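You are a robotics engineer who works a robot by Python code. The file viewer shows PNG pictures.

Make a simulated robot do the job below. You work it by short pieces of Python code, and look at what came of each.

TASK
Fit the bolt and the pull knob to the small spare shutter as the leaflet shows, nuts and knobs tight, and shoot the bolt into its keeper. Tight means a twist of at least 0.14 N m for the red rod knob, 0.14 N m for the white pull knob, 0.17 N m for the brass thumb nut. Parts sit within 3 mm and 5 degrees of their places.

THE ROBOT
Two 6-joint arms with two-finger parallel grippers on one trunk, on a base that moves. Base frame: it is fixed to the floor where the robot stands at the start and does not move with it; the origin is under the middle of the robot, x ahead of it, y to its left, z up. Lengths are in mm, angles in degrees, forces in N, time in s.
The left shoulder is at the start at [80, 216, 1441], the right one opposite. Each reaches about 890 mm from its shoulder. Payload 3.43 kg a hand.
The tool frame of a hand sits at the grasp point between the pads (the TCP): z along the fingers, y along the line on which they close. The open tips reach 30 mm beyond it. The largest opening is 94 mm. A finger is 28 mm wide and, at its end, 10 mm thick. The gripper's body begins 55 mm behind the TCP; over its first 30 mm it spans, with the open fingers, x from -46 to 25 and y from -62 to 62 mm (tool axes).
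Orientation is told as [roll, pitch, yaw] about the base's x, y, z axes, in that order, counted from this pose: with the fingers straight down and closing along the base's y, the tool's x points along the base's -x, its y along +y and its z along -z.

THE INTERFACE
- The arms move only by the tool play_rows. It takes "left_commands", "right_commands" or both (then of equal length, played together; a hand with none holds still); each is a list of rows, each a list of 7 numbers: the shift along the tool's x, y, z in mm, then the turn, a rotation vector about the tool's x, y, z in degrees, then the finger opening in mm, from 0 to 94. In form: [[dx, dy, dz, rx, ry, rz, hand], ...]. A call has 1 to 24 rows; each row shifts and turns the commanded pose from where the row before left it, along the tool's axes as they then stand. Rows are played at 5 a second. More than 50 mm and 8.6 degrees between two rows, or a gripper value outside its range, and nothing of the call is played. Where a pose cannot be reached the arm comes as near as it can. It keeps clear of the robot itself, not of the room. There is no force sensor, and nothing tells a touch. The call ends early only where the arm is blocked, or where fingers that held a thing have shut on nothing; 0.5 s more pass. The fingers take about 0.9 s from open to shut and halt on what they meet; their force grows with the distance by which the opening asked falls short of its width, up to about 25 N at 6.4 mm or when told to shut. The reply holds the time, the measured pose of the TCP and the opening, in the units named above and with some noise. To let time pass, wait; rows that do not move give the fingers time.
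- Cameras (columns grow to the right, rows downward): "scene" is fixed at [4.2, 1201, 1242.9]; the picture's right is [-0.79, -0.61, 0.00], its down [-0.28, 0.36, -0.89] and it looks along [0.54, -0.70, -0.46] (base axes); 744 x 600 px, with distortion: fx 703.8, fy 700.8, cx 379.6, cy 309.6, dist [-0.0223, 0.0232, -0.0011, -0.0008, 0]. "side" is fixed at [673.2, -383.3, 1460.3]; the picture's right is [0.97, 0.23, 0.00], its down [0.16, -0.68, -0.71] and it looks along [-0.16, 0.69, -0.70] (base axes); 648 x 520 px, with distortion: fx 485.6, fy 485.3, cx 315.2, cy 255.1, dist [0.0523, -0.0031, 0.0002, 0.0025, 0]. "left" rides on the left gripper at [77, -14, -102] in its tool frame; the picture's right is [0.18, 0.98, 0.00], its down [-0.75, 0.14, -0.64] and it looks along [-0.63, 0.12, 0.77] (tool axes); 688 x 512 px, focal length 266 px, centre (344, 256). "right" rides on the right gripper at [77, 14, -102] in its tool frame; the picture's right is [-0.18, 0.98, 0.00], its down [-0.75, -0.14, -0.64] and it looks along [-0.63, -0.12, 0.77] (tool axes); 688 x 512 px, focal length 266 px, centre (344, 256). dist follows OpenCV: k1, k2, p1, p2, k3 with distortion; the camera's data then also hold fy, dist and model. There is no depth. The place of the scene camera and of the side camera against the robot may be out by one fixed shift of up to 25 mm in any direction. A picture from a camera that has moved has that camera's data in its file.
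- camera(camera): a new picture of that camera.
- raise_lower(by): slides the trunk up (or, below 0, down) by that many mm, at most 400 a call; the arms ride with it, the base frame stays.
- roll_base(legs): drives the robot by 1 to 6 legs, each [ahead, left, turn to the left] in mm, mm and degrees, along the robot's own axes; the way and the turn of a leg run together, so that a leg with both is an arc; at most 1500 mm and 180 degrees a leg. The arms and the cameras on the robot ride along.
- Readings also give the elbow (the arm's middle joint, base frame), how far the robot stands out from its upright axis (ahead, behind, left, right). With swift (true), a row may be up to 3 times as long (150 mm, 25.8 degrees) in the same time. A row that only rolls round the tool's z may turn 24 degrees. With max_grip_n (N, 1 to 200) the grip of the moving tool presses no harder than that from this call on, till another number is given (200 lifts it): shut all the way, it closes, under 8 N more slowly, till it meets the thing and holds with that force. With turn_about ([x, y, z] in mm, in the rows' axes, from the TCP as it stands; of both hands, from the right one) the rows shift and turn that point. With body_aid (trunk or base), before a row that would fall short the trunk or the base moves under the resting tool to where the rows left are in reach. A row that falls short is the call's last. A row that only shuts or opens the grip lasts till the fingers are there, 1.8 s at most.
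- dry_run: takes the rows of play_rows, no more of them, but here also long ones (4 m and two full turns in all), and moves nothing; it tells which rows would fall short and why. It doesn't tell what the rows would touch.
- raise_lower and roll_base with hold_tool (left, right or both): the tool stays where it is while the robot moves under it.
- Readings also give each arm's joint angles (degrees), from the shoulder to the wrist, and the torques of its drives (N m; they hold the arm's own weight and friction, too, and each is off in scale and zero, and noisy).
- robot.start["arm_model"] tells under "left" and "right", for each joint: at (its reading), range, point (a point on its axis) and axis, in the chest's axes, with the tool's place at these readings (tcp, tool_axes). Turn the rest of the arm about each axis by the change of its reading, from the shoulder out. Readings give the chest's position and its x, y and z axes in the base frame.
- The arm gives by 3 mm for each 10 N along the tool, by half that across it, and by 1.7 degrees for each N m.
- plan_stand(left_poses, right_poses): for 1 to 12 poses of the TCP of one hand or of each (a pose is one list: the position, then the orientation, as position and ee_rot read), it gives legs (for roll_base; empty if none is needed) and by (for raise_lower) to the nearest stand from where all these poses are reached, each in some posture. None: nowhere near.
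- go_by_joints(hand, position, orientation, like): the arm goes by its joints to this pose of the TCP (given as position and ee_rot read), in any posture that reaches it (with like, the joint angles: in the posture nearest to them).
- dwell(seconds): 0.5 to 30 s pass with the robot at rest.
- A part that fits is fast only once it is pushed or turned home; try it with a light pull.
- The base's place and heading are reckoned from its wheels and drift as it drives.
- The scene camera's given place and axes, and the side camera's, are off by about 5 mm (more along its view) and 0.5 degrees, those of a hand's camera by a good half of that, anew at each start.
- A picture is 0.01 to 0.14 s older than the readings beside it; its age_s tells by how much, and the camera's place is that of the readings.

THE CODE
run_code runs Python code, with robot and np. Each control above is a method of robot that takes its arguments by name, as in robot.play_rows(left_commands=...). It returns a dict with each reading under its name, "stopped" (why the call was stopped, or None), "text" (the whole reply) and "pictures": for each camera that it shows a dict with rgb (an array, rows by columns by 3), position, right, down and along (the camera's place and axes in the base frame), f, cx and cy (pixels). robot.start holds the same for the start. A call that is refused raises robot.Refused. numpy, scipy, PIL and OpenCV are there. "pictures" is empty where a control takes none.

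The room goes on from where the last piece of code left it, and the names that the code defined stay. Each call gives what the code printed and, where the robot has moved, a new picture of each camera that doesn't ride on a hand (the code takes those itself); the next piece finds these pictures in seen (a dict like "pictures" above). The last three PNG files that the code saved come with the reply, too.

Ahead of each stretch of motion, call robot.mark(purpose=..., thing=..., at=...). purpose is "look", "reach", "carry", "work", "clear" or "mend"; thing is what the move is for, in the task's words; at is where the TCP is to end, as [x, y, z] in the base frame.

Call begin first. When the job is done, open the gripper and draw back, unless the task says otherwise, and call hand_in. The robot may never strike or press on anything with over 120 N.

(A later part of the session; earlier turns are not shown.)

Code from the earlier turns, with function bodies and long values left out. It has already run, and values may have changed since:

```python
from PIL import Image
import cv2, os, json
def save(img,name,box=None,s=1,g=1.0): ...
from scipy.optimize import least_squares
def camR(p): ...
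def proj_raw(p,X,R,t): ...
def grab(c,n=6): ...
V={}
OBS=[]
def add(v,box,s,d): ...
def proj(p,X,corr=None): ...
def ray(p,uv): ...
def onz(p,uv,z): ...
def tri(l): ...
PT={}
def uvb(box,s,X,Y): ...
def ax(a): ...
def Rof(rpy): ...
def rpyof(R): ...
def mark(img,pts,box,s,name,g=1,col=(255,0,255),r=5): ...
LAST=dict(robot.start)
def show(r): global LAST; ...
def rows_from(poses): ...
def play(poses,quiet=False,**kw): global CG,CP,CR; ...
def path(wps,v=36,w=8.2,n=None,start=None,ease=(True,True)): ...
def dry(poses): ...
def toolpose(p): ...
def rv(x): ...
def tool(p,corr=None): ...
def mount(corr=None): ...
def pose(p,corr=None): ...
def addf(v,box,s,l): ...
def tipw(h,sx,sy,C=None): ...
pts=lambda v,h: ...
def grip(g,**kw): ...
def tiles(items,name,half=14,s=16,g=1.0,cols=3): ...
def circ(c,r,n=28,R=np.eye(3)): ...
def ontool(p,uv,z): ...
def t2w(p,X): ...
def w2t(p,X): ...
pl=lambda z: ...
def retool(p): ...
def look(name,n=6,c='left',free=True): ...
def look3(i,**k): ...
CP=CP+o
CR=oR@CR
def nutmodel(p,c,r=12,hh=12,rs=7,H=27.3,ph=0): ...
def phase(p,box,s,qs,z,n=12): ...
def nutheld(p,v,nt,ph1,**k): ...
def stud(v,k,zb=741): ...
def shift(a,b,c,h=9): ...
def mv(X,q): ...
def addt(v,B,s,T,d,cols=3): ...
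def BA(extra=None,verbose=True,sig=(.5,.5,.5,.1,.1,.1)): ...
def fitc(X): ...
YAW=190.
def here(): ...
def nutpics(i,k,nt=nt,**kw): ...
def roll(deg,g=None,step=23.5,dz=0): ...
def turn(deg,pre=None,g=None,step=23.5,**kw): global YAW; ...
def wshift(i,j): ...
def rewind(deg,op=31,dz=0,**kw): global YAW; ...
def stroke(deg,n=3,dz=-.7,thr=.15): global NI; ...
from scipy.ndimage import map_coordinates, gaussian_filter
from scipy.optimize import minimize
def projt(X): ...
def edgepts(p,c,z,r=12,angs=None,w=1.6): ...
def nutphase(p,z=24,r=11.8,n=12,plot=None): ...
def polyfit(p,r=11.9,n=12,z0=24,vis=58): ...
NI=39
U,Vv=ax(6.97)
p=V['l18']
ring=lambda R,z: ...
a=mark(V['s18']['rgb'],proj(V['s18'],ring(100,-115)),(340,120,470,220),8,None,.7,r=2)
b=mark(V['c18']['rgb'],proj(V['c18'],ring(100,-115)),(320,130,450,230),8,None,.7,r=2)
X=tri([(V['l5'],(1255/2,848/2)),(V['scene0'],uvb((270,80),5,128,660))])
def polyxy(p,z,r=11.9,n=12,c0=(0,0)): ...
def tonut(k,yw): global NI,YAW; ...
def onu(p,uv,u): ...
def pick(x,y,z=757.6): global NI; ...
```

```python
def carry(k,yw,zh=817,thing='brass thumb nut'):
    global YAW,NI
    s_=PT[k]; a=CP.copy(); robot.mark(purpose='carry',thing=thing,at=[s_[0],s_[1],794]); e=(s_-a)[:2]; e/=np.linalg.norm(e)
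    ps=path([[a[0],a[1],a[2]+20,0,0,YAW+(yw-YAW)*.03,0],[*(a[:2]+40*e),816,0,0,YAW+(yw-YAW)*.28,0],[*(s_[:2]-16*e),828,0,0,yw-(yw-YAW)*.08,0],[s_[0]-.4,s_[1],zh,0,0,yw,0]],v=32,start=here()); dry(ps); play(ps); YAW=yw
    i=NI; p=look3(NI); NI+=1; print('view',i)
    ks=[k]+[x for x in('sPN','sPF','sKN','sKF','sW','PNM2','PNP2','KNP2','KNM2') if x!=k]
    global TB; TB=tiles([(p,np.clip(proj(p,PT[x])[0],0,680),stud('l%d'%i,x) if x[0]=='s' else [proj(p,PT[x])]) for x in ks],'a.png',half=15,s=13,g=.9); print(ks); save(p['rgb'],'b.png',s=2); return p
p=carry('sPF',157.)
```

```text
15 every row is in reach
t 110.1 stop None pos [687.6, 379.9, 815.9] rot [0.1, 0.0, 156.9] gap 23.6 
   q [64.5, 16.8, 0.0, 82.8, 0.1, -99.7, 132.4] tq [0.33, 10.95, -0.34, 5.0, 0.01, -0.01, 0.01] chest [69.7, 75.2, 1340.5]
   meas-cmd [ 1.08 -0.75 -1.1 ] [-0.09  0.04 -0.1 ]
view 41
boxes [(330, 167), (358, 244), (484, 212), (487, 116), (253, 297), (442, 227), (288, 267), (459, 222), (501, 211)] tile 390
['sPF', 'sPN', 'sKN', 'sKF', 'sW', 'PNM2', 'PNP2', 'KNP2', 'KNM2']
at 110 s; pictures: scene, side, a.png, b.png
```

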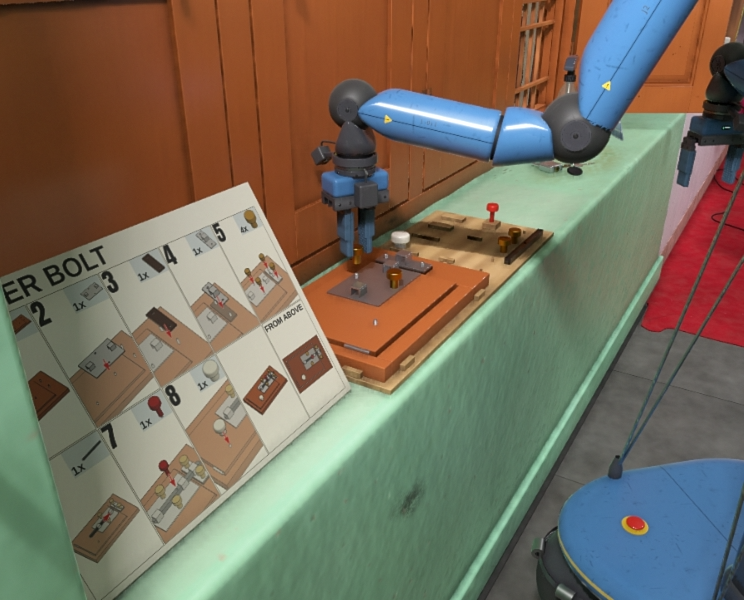

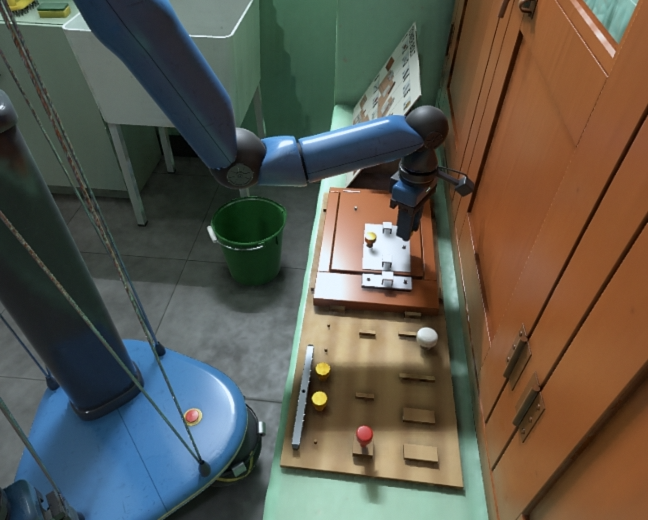

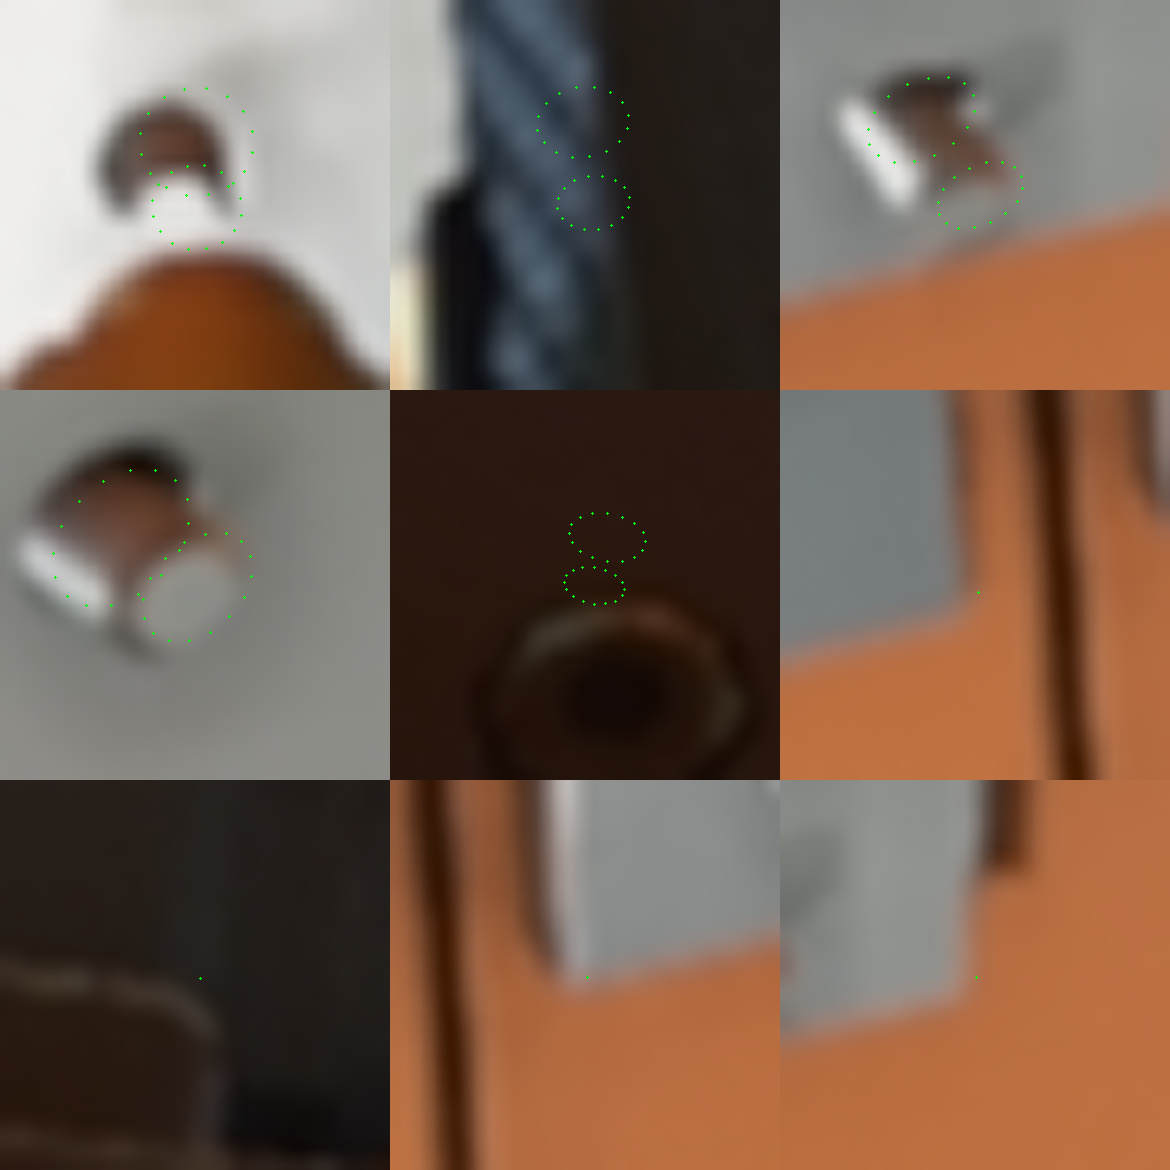

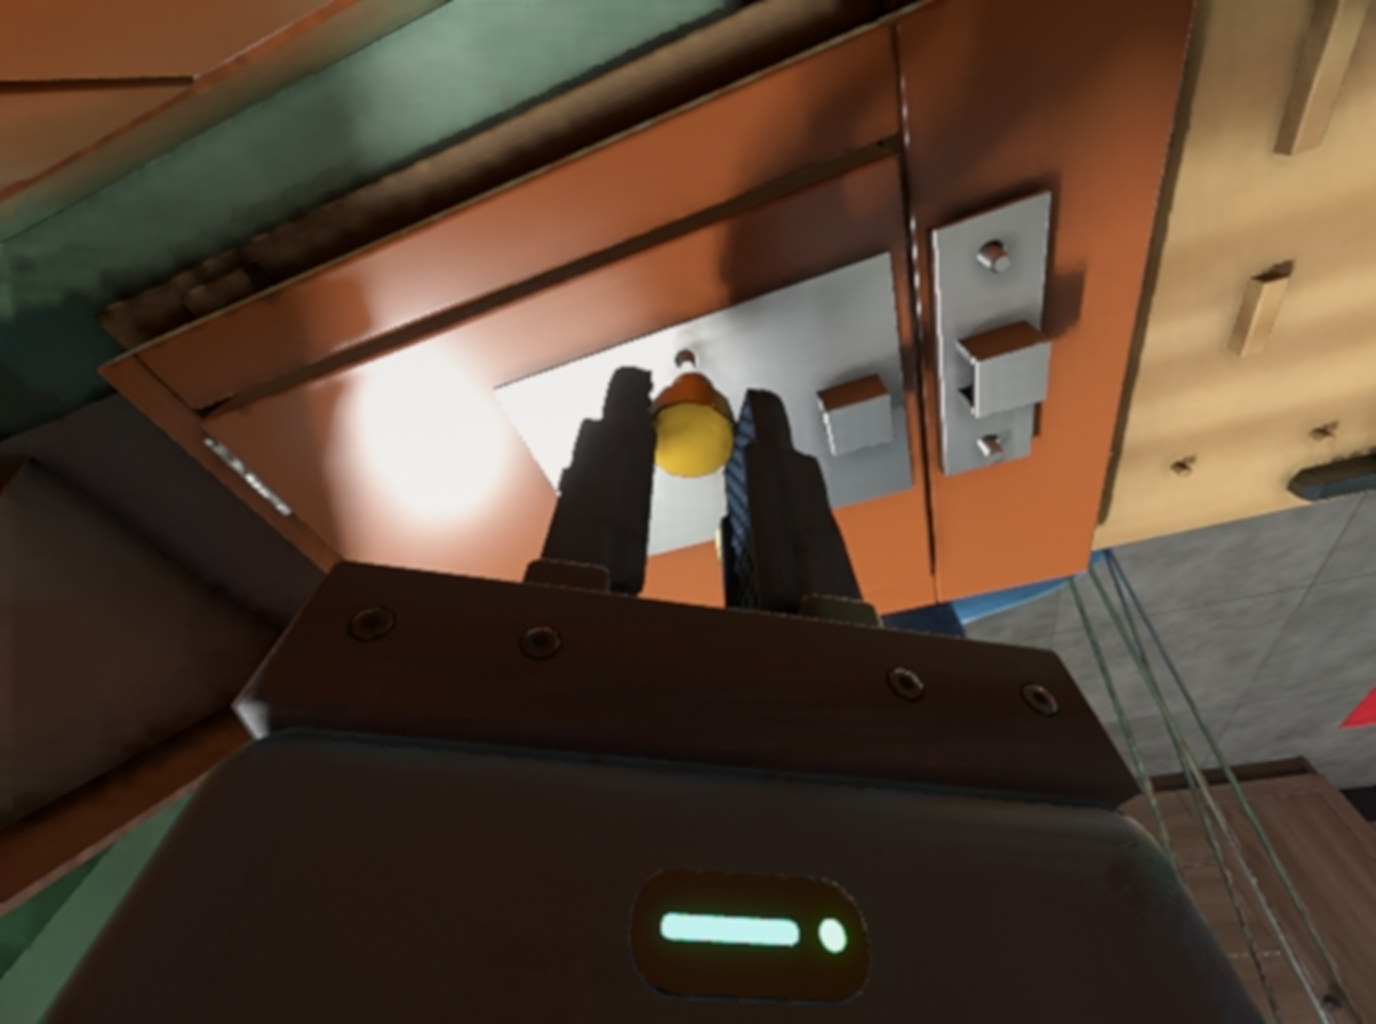

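```python
def pnp(p,d,B=None,s=13,T=390,cols=3,keep=None):
    B=B or TB; ob=[(k,uvb(B[int(Y//T)*cols+int(X//T)],s,X%T,Y%T)) for k,(X,Y) in d.items()]
    def f(x):
        p['d']=x; return np.concatenate([(proj(p,PT[k])[0]-u)/(.25 if i==0 else .5) for i,(k,u) in enumerate(ob)]+[x/np.array([1.5,1.5,1,.12,.12,.15])])
    s_=least_squares(f,np.zeros(6)); f(s_.x); print('d',s_.x,'res',s_.fun[:-6]); x=w2t(p,PT[ob[0][0]]); print('in tool',x)
    if keep: OBS.extend([(keep,k,u) for k,u in ob])
    return x
x=pnp(p,dict(sPF=(176,215),sKN=(974,203),sKF=(184,599),KNP2=(576,993),KNM2=(965,997)),keep='l41')
def seat(x,ztop,H=26.8,depth=4.6,thing='brass thumb nut'):
    global NI
    d=CR@np.array([x[0],x[1],0]); dz=x[2]-ztop-H
    robot.mark(purpose='work',thing=thing,at=[CP[0]+d[0],CP[1]+d[1],CP[2]-dz-depth-3.5])
    play(path([[CP[0]+d[0],CP[1]+d[1],CP[2]-dz+5,0,0,YAW,0],[CP[0]+d[0],CP[1]+d[1],CP[2]-dz-depth,0,0,YAW,0]],v=5,start=here()))
    look3(NI,free=False); NI+=1; print('CP',CP)
seat(x,21.3); nutpics(NI-1,'sPF',nt=np.array([0,0,21.3]))
```

```text
d [-0.22 -1.03 -0.94  0.04 -0.04  0.07] res [ 0.28  0.37 -0.79  0.8   0.11 -0.24 -0.04 -0.52  0.24 -1.13]
in tool [-0.48 -1.27 66.7 ]
t 111.9 stop None pos [688.1, 382.5, 793.8] rot [0.1, 0.1, 156.8] gap 23.5 
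   q [64.7, 16.7, 0.0, 79.0, 0.1, -95.6, 132.1] tq [1.97, 9.53, -0.24, 4.29, -0.28, -0.64, -0.07] chest [69.9, 75.1, 1340.5]
   meas-cmd [ 1.53  0.49 -0.  ] [-0.13 -0.05 -0.2 ]
CP [686.57 382.01 793.8 ]
boxes [(300, 157)] tile 720
boxes [(385, 222), (336, 249)] tile 560
at 112 s; pictures: scene, side, a.png, b.png
```

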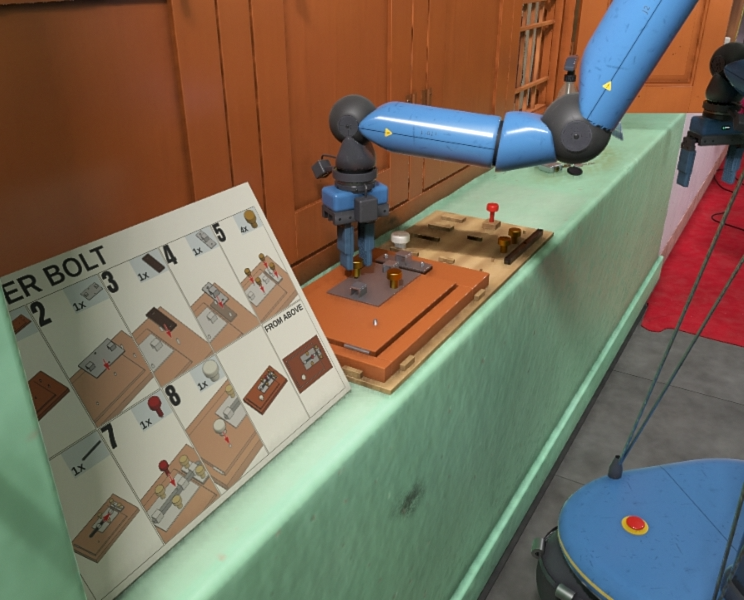

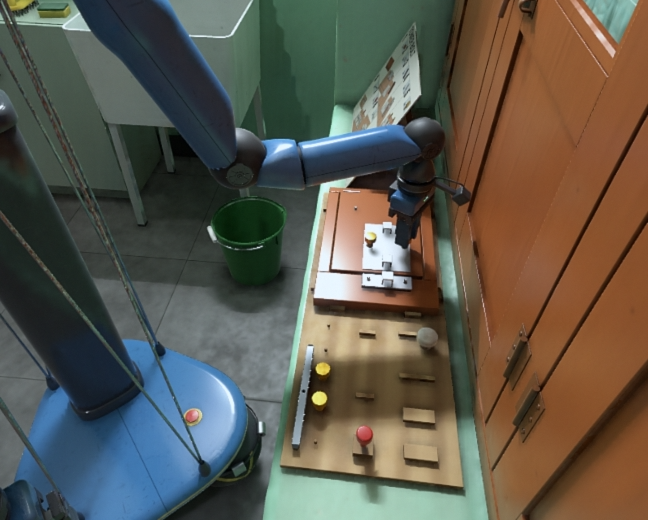

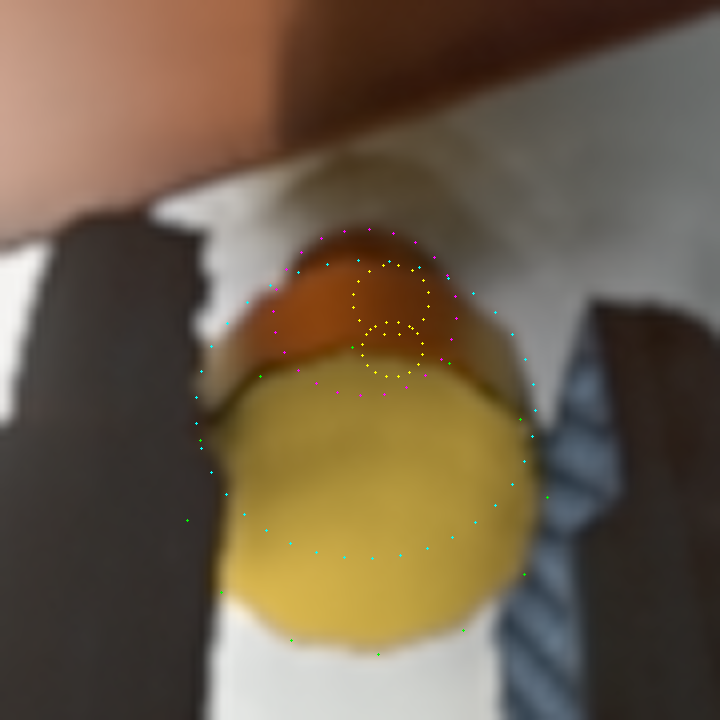

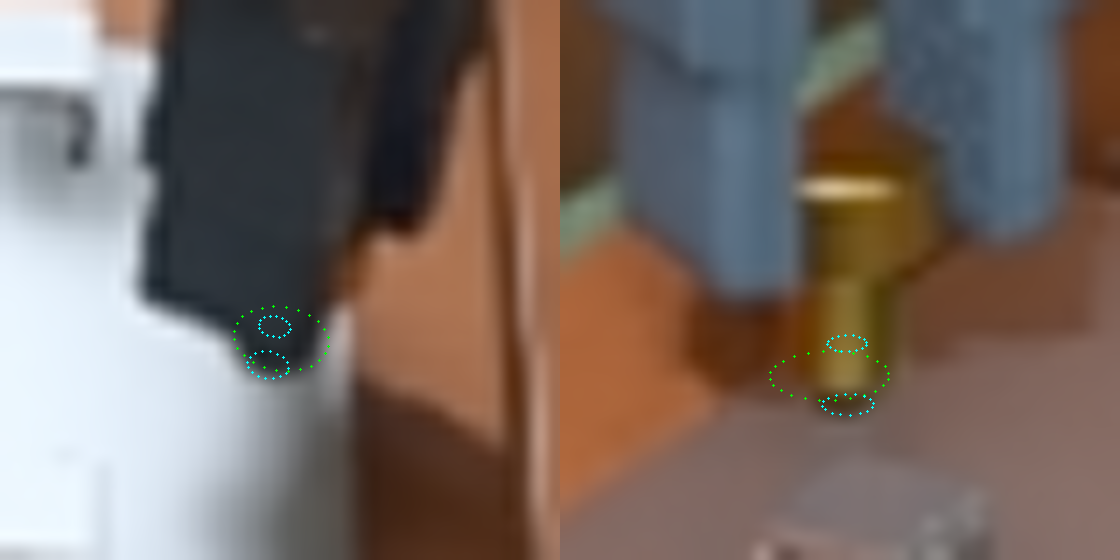

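```python
def chk(**k):
    global NI
    p=look3(NI,free=False); print('view',NI,end=' '); NI+=1; return polyfit(p,**k)[0]
def strip(ids,k,name='b.png',dz=10):
    tiles([(V['c%d'%i],proj(V['c%d'%i],PT[k]+[0,0,dz])[0],[proj(V['c%d'%i],circ(np.r_[PT[k][:2],740.5],7))]) for i in ids]+[(V['l%d'%i],(346,212),[]) for i in []],name,half=16,s=10,cols=min(len(ids),4),g=.7)
i0=NI-1
r=turn(300,pre=[.5,-.3,-1.2]); chk()
for j in range(3):
    rewind(300); r=turn(300,pre=[0,0,-.7]); chk()
    if r['left_joint torques'][6]<-.16: break
strip(list(range(i0,NI)),'sPF')
```

```text
t 115.1 stop None pos [687.9, 381.7, 791.8] rot [0.2, -0.2, -143.1] gap 23.5 
   q [64.6, 16.9, 0.0, 78.5, 0.1, -95.5, -167.8] tq [0.81, 10.16, -0.22, 3.97, -0.22, 0.1, -0.08] chest [69.2, 75.1, 1340.5]
   meas-cmd [ 0.83 -0.01 -0.8 ] [-0.28  0.04 -0.1 ]
view 43 yaw -143 y -0.05 z 21.8 r 12.20 toolphase 14.0 world 22.9 topz 770.1
t 119.3 stop None pos [686.6, 382.0, 791.8] rot [0.3, -0.1, 156.9] gap 23.5 
   q [64.6, 16.9, 0.0, 78.2, 0.1, -95.3, 132.3] tq [0.1, 10.78, -0.19, 4.56, 0.03, -0.02, -0.02] chest [69.7, 75.3, 1340.5]
   meas-cmd [-0.47  0.29 -0.8 ] [-0.24  0.21 -0.1 ]
t 122.6 stop None pos [686.8, 380.8, 790.6] rot [0.1, 0.1, -143.4] gap 23.5 
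   q [64.7, 16.6, 0.0, 78.6, 0.1, -95.1, -168.2] tq [0.81, 10.33, -0.17, 4.33, -0.44, -0.65, -0.07] chest [71.8, 74.9, 1339.8]
   meas-cmd [-0.27 -0.91 -1.3 ] [-0.02 -0.14 -0.4 ]
view 44 yaw -143 y -0.13 z 19.8 r 12.14 toolphase 14.6 world 22.0 topz 771.1
t 126.7 stop None pos [686.7, 380.8, 790.8] rot [0.0, -0.1, 156.9] gap 23.5 
   q [64.6, 16.8, 0.0, 78.3, 0.0, -95.3, 132.2] tq [0.09, 11.07, -0.29, 4.5, 0.05, -0.02, -0.04] chest [70.0, 74.6, 1340.9]
   meas-cmd [-0.37 -0.91 -1.1 ] [ 0.04  0.09 -0.1 ]
t 130.1 stop None pos [687.8, 380.7, 790.3] rot [0.1, 0.0, -143.3] gap 23.5 
   q [64.7, 16.7, 0.0, 78.3, 0.1, -95.1, -168.0] tq [1.32, 8.8, -0.18, 4.08, -0.37, -0.69, -0.06] chest [70.5, 74.4, 1340.9]
   meas-cmd [ 0.73 -1.01 -0.9 ] [-0.08 -0.06 -0.3 ]
view 45 yaw -143 y -0.02 z 21.1 r 12.21 toolphase 14.7 world 22.0 topz 769.3
t 134.4 stop None pos [687.2, 383.2, 789.7] rot [0.3, -0.1, 157.0] gap 23.5 
   q [64.7, 16.9, 0.0, 77.9, 0.1, -95.1, 132.2] tq [0.56, 11.42, -0.19, 4.9, -0.14, 0.2, -0.04] chest [70.0, 74.4, 1340.9]
   meas-cmd [ 0.13  1.49 -1.5 ] [-0.24  0.21  0.  ]
t 137.6 stop None pos [686.9, 381.0, 788.2] rot [0.0, -0.1, -143.1] gap 23.5 
   q [64.6, 16.8, 0.0, 77.9, 0.0, -94.8, -167.9] tq [-0.01, 10.88, -0.25, 4.3, -0.07, 0.06, -0.05] chest [70.1, 74.1, 1340.9]
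   meas-cmd [-0.17 -0.71 -2.3 ] [-0.06  0.08 -0.1 ]
view 46 yaw -143 y 0.02 z 20.7 r 12.28 toolphase 13.8 world 23.1 topz 767.5
boxes [(340, 252), (340, 252), (340, 252), (340, 252), (340, 252)] tile 320
at 138 s; pictures: scene, side, b.png
```

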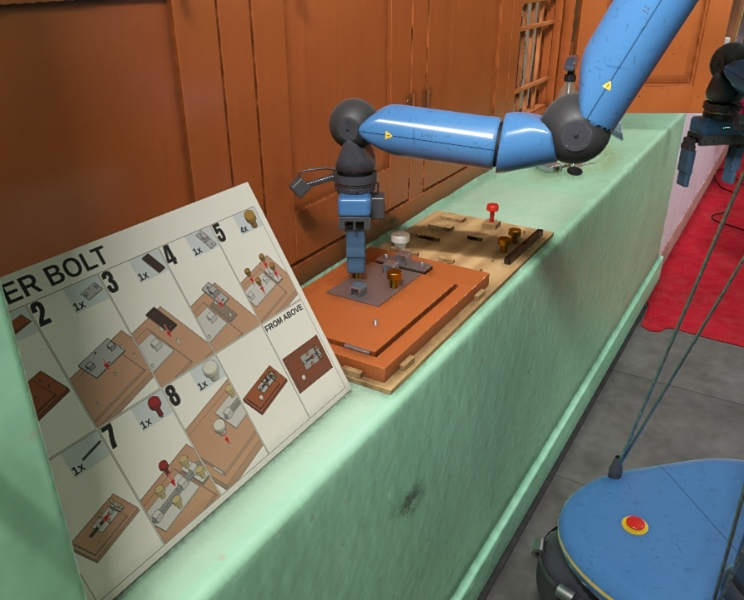

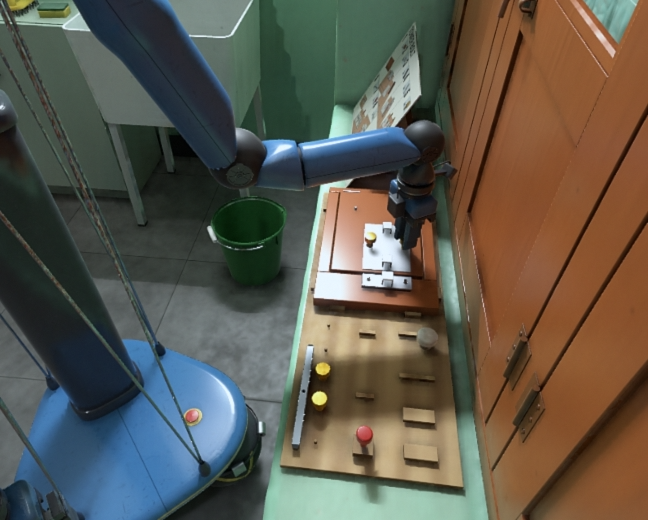

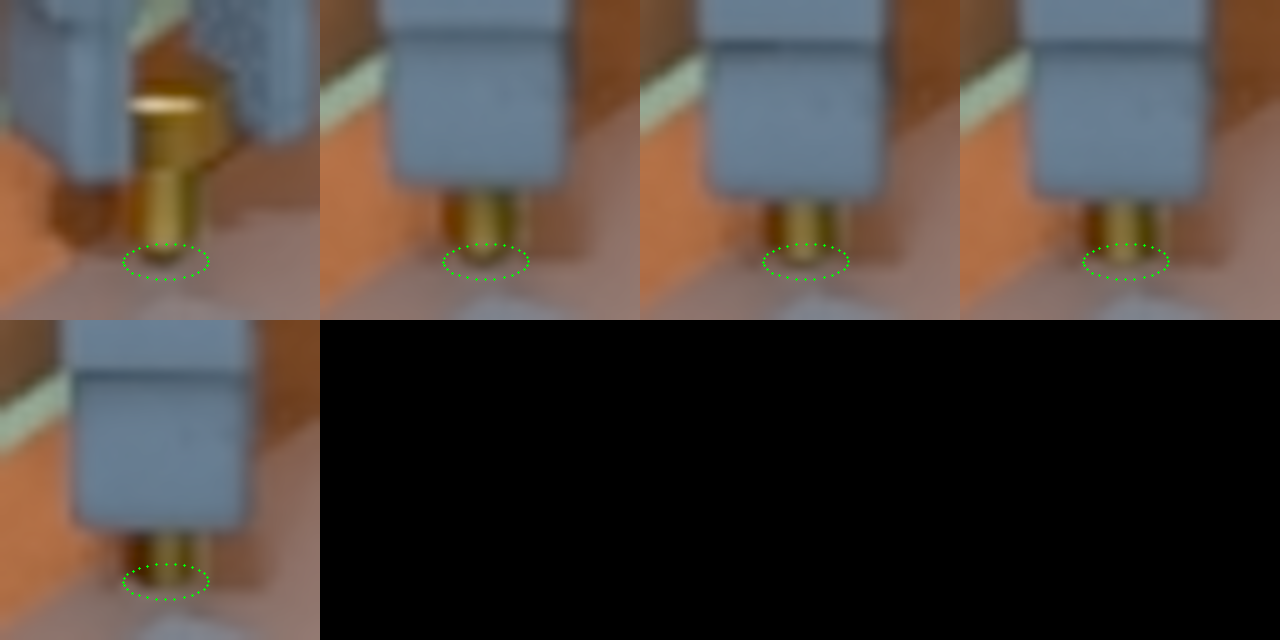

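```python
def snug(lim,stepdeg=20,thr=-.17,need=2,**k):
    hits=0
    while YAW-stepdeg>=lim-.01 and hits<need:
        r=turn(stepdeg if not hits else 12,step=7 if not hits else 4); chk(**k)
        if r['left_joint torques'][6]<thr: hits+=1
    print('hits',hits,'YAW',YAW); return hits
i0=NI
rewind(300); turn(200); chk(); snug(-143)
tiles([(V['l%d'%j],(346,212),[]) for j in range(i0,NI)],'c.png',half=30,s=6,cols=3,g=.6);
```

```text
t 141.8 stop None pos [687.2, 381.6, 789.2] rot [0.0, -0.2, 157.1] gap 23.5 
   q [64.6, 16.8, 0.0, 78.0, -0.2, -95.0, 132.4] tq [0.31, 10.7, -0.21, 4.73, 0.13, 0.21, -0.05] chest [69.8, 74.6, 1340.9]
   meas-cmd [ 0.13 -0.11 -1.3 ] [0.08 0.18 0.1 ]
t 144.2 stop None pos [688.1, 380.6, 788.6] rot [0.0, -0.3, -43.3] gap 23.5 
   q [64.7, 16.6, 0.0, 78.2, 0.3, -94.6, -68.0] tq [2.87, 10.69, -0.18, 4.3, -0.73, -0.55, -0.08] chest [70.0, 75.0, 1340.4]
   meas-cmd [ 1.03 -1.11 -1.9 ] [-0.21 -0.22 -0.3 ]
view 47 yaw -43 y -0.16 z 20.3 r 11.82 toolphase 14.0 world 2.7 topz 768.1
t 145.1 stop None pos [687.9, 380.4, 788.5] rot [-0.1, -0.1, -63.0] gap 23.5 
   q [64.6, 16.7, 0.0, 78.1, 0.2, -94.7, -87.7] tq [1.54, 10.64, -0.16, 4.72, -0.76, -0.46, -0.06] chest [69.8, 75.3, 1340.4]
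   meas-cmd [ 0.83 -1.31 -2.  ] [-0.13  0.04 -0.  ]
view 48 yaw -63 y 0.07 z 20.7 r 11.68 toolphase 13.0 world 14.0 topz 767.7
t 146.0 stop None pos [687.6, 380.4, 788.5] rot [0.0, -0.1, -82.8] gap 23.5 
   q [64.6, 16.7, 0.0, 78.1, 0.2, -94.8, -107.5] tq [1.21, 11.15, -0.29, 4.42, -0.53, -0.26, -0.09] chest [70.0, 75.0, 1340.4]
   meas-cmd [ 0.53 -1.31 -2.  ] [-0.1  -0.01  0.2 ]
view 49 yaw -83 y 0.24 z 20.8 r 11.66 toolphase 14.0 world 23.2 topz 767.6
t 147.0 stop None pos [688.1, 382.1, 788.6] rot [-0.2, -0.3, -102.9] gap 23.9 
   q [64.7, 16.9, 0.0, 77.8, 0.1, -95.0, -127.6] tq [1.69, 10.81, -0.18, 4.89, -0.38, -0.31, -0.22] chest [70.1, 75.4, 1340.4]
   meas-cmd [ 1.03  0.39 -1.9 ] [-0.25  0.26  0.1 ]
view 50 yaw -103 y -0.24 z 19.3 r 11.43 toolphase 8.2 world 8.9 topz 769.3
t 147.9 stop None pos [687.9, 382.0, 788.7] rot [0.2, 0.2, -114.6] gap 23.5 
   q [64.6, 16.6, 0.0, 78.3, 0.0, -94.6, -139.3] tq [-0.23, 10.65, -0.17, 4.59, 0.01, -0.61, -0.28] chest [71.3, 74.6, 1341.8]
   meas-cmd [ 0.83  0.29 -1.8 ] [ 0.1  -0.27  0.4 ]
view 51 yaw -115 y -0.16 z 20.1 r 12.19 toolphase 3.1 world 2.3 topz 768.5
hits 2 YAW -115.0
boxes [(316, 182), (316, 182), (316, 182), (316, 182), (316, 182)] tile 360
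at 148 s; pictures: scene, side, c.png
```

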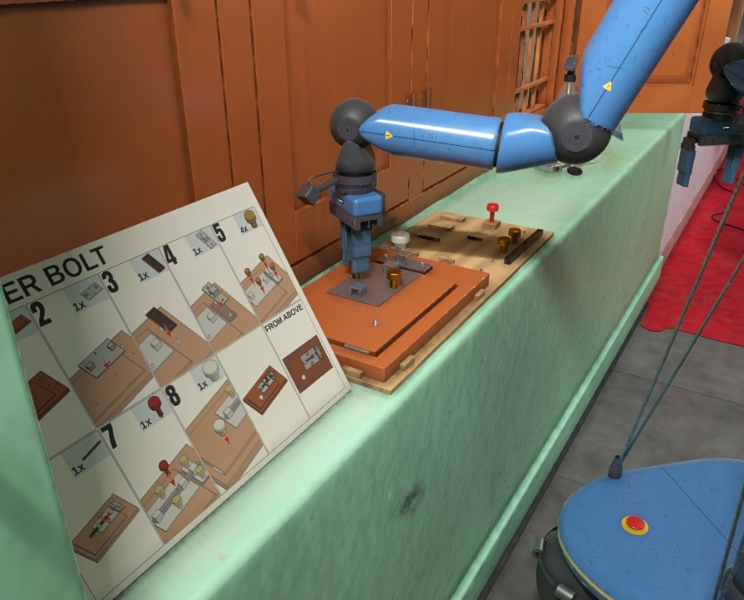

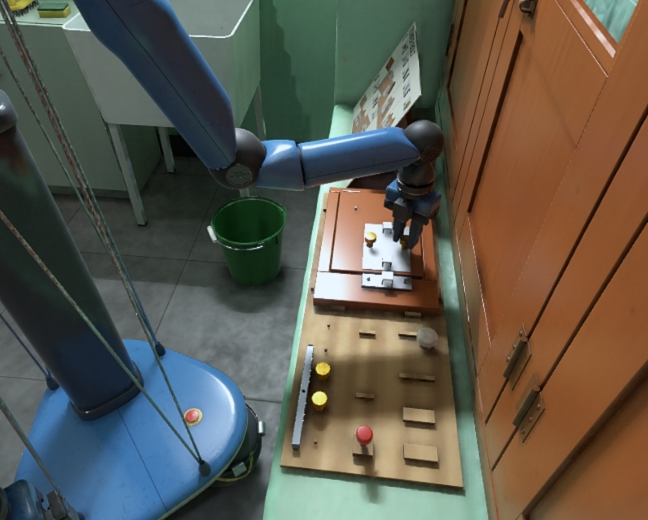

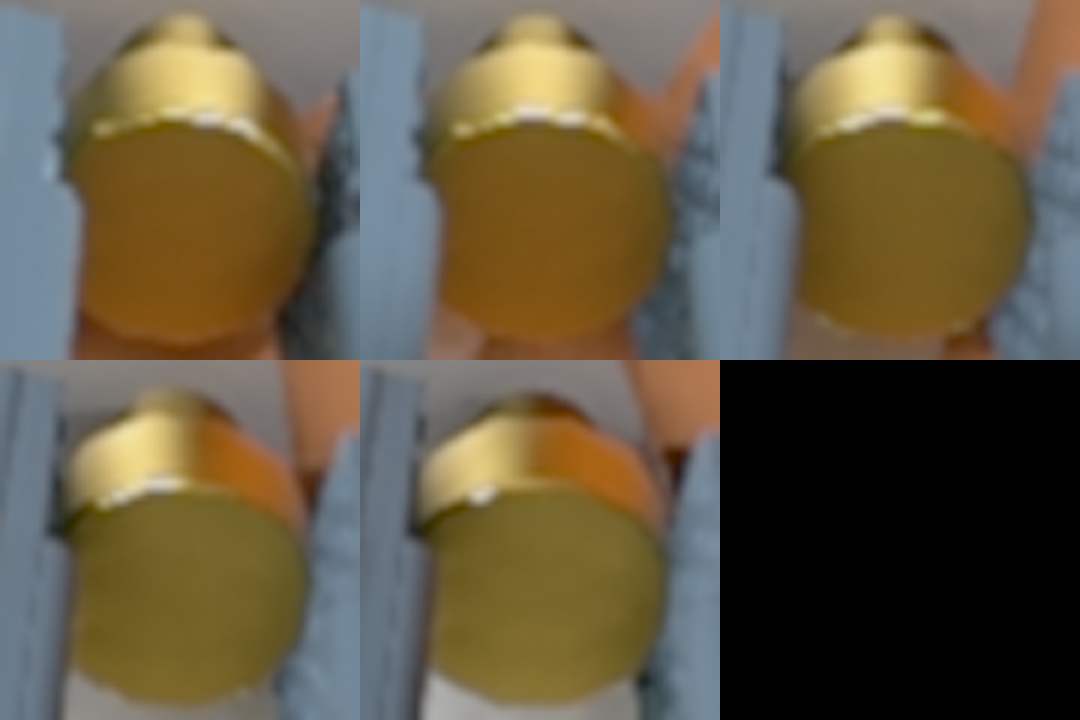

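```python
CP=CP+np.array([.4,0,-1.0])
w=tonut('n3',21.)
```

```text
t 148.6 stop None pos [686.2, 380.8, 790.1] rot [0.0, -0.4, -115.1] gap 32.6 
   q [64.6, 16.8, 0.0, 78.0, 0.1, -95.1, -139.9] tq [0.19, 11.31, -0.15, 4.5, -0.06, -0.02, -0.05] chest [70.8, 74.2, 1341.8]
   meas-cmd [-1.27 -0.91  0.6 ] [-0.36  0.17 -0.1 ]
t 153.4 stop None pos [584.2, 60.5, 775.0] rot [0.0, 0.2, 21.0] gap 36.2 
   q [17.6, -2.7, 0.0, 99.7, 0.2, -97.2, 43.4] tq [0.53, 6.54, -0.22, 4.65, -0.05, -0.06, -0.06] chest [70.1, 75.7, 1340.6]
   meas-cmd [-0.93  0.27  0.  ] [-0.07  0.19  0.  ]
expected [-0.4  -0.11 39.18]
in tool [-1.18 -0.18] phase 14.06837280839703
boxes [(306, 163)] tile 720
at 153 s; pictures: scene, side, a.png
```

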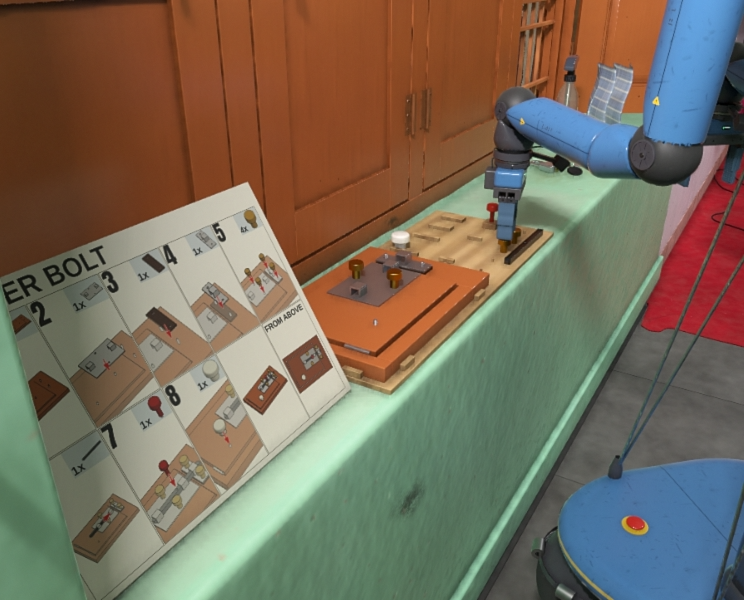

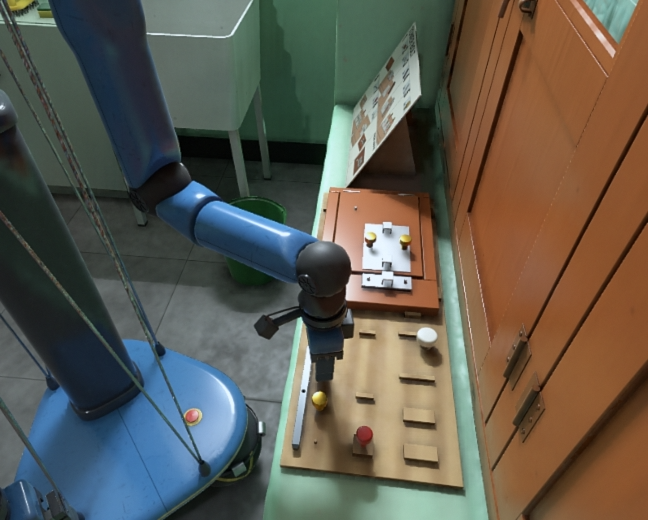

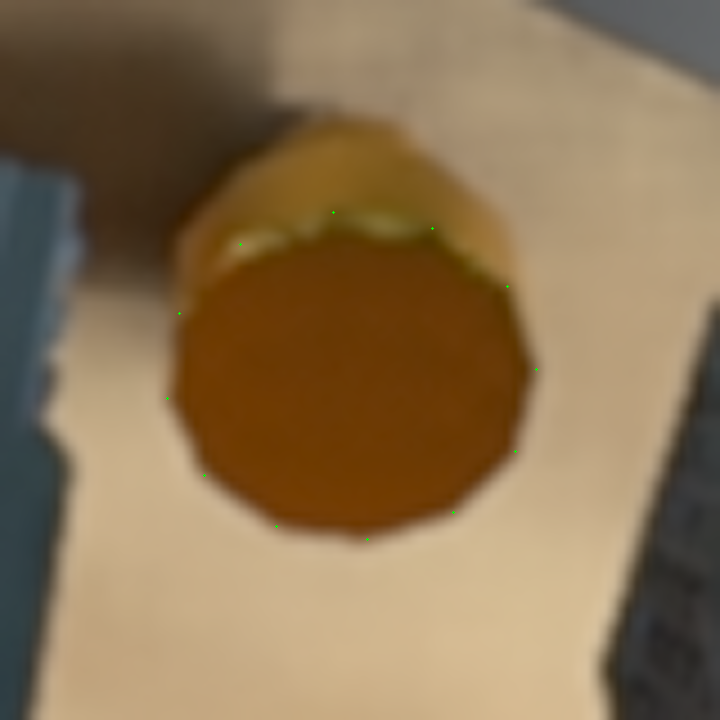

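```python
q=pick(-1.0,-.2,759.0)
assert 22<LAST['left_finger_gap']<25
p=carry('sKF',157.,zh=818)
```

```text
t 155.0 stop None pos [585.6, 59.6, 759.1] rot [0.1, 0.2, 21.0] gap 23.3 
   q [17.8, -2.3, 0.0, 96.7, 0.2, -94.5, 43.2] tq [0.26, 6.28, -0.26, 4.57, 0.01, -0.02, -0.02] chest [70.2, 75.6, 1340.6]
   meas-cmd [-0.54 -0.81  0.1 ] [ 0.02  0.22 -0.  ]
yaw 21 y -0.02 z 24.1 r 11.67 toolphase 14.1 world 6.9 topz 734.9
boxes [(306, 170)] tile 720
23 every row is in reach
t 160.0 stop None pos [697.7, 283.8, 819.2] rot [0.0, 0.1, 156.9] gap 23.3 
   q [52.4, 13.3, 0.0, 88.1, 0.1, -101.3, 144.5] tq [0.28, 10.57, -0.24, 4.71, 0.04, -0.04, -0.05] chest [70.4, 75.7, 1340.6]
   meas-cmd [-0.79 -0.05  1.2 ] [-0.04 -0.09 -0.1 ]
view 54
boxes [(330, 165), (255, 269), (207, 206), (358, 242), (175, 313), (330, 254), (202, 287), (344, 249), (379, 240)] tile 390
['sKF', 'sPN', 'sPF', 'sKN', 'sW', 'PNM2', 'PNP2', 'KNP2', 'KNM2']
at 160 s; pictures: scene, side, a.png, b.png
```

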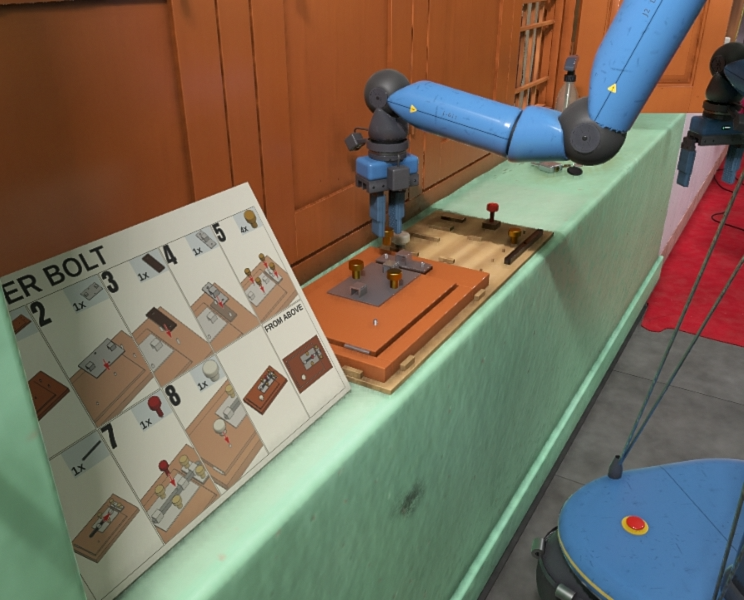

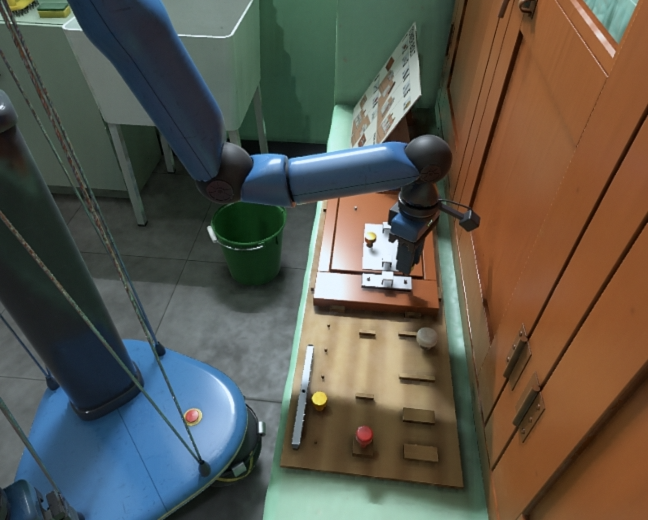

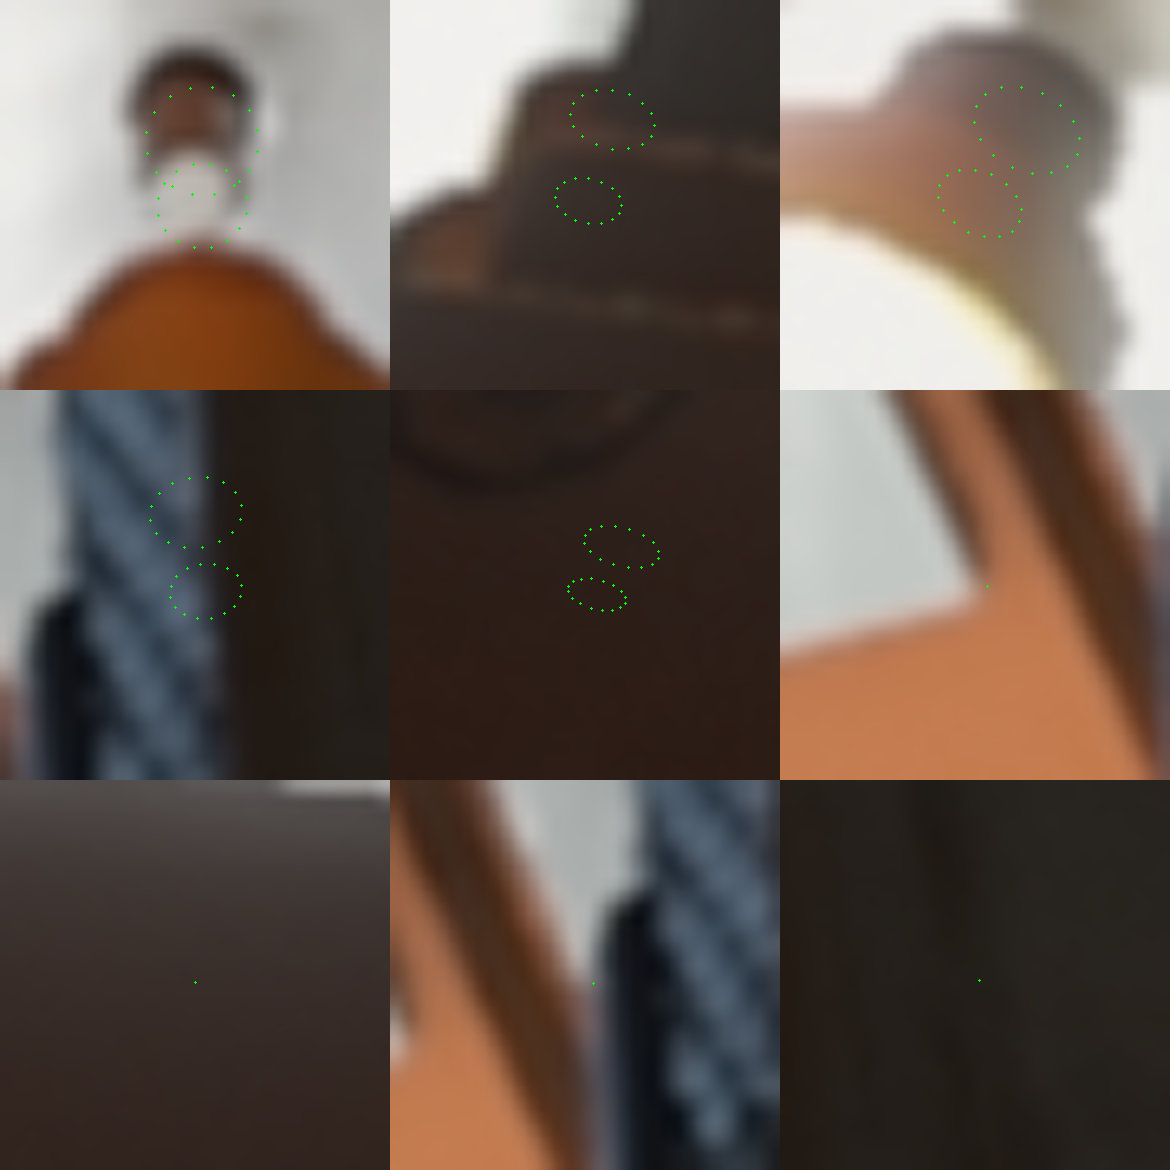

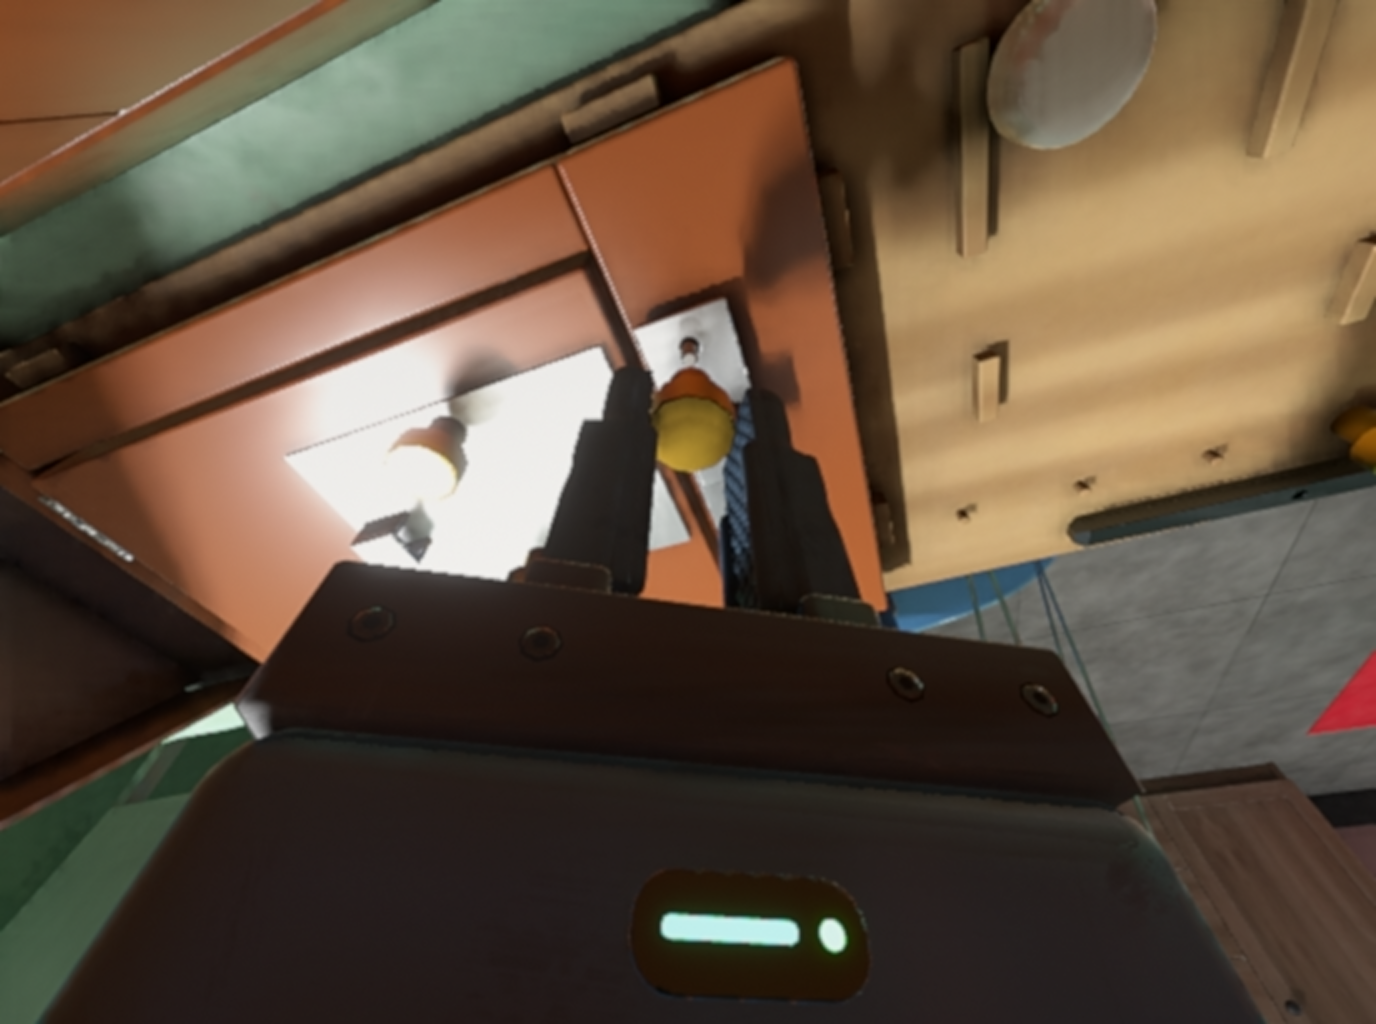

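```python
x=pnp(p,dict(sKF=(188,193)),keep='l54'); q=polyfit(p)[0]
seat(x*[.8,.8,1],23.6); nutpics(NI-1,'sKF',nt=np.array([0,0,23.6]))
```

```text
d [-0.75 -0.56  0.12 -0.    0.01 -0.  ] res [0.05 0.05]
in tool [ 0.96 -0.97 69.54]
yaw 157 y -0.25 z 23.5 r 11.85 toolphase 14.0 world 22.9 topz 795.0
t 161.6 stop None pos [698.5, 285.1, 795.4] rot [0.1, 0.2, 156.8] gap 23.3 
   q [52.5, 13.3, 0.0, 84.0, 0.2, -97.2, 144.3] tq [1.64, 8.46, -0.22, 3.43, -0.34, 0.22, -0.08] chest [69.7, 75.4, 1340.7]
   meas-cmd [-0.99  0.84  1.14] [-0.17 -0.14 -0.2 ]
CP [699.49 284.26 794.26]
boxes [(300, 155)] tile 720
boxes [(386, 256), (366, 229)] tile 560
at 162 s; pictures: scene, side, a.png, b.png
```

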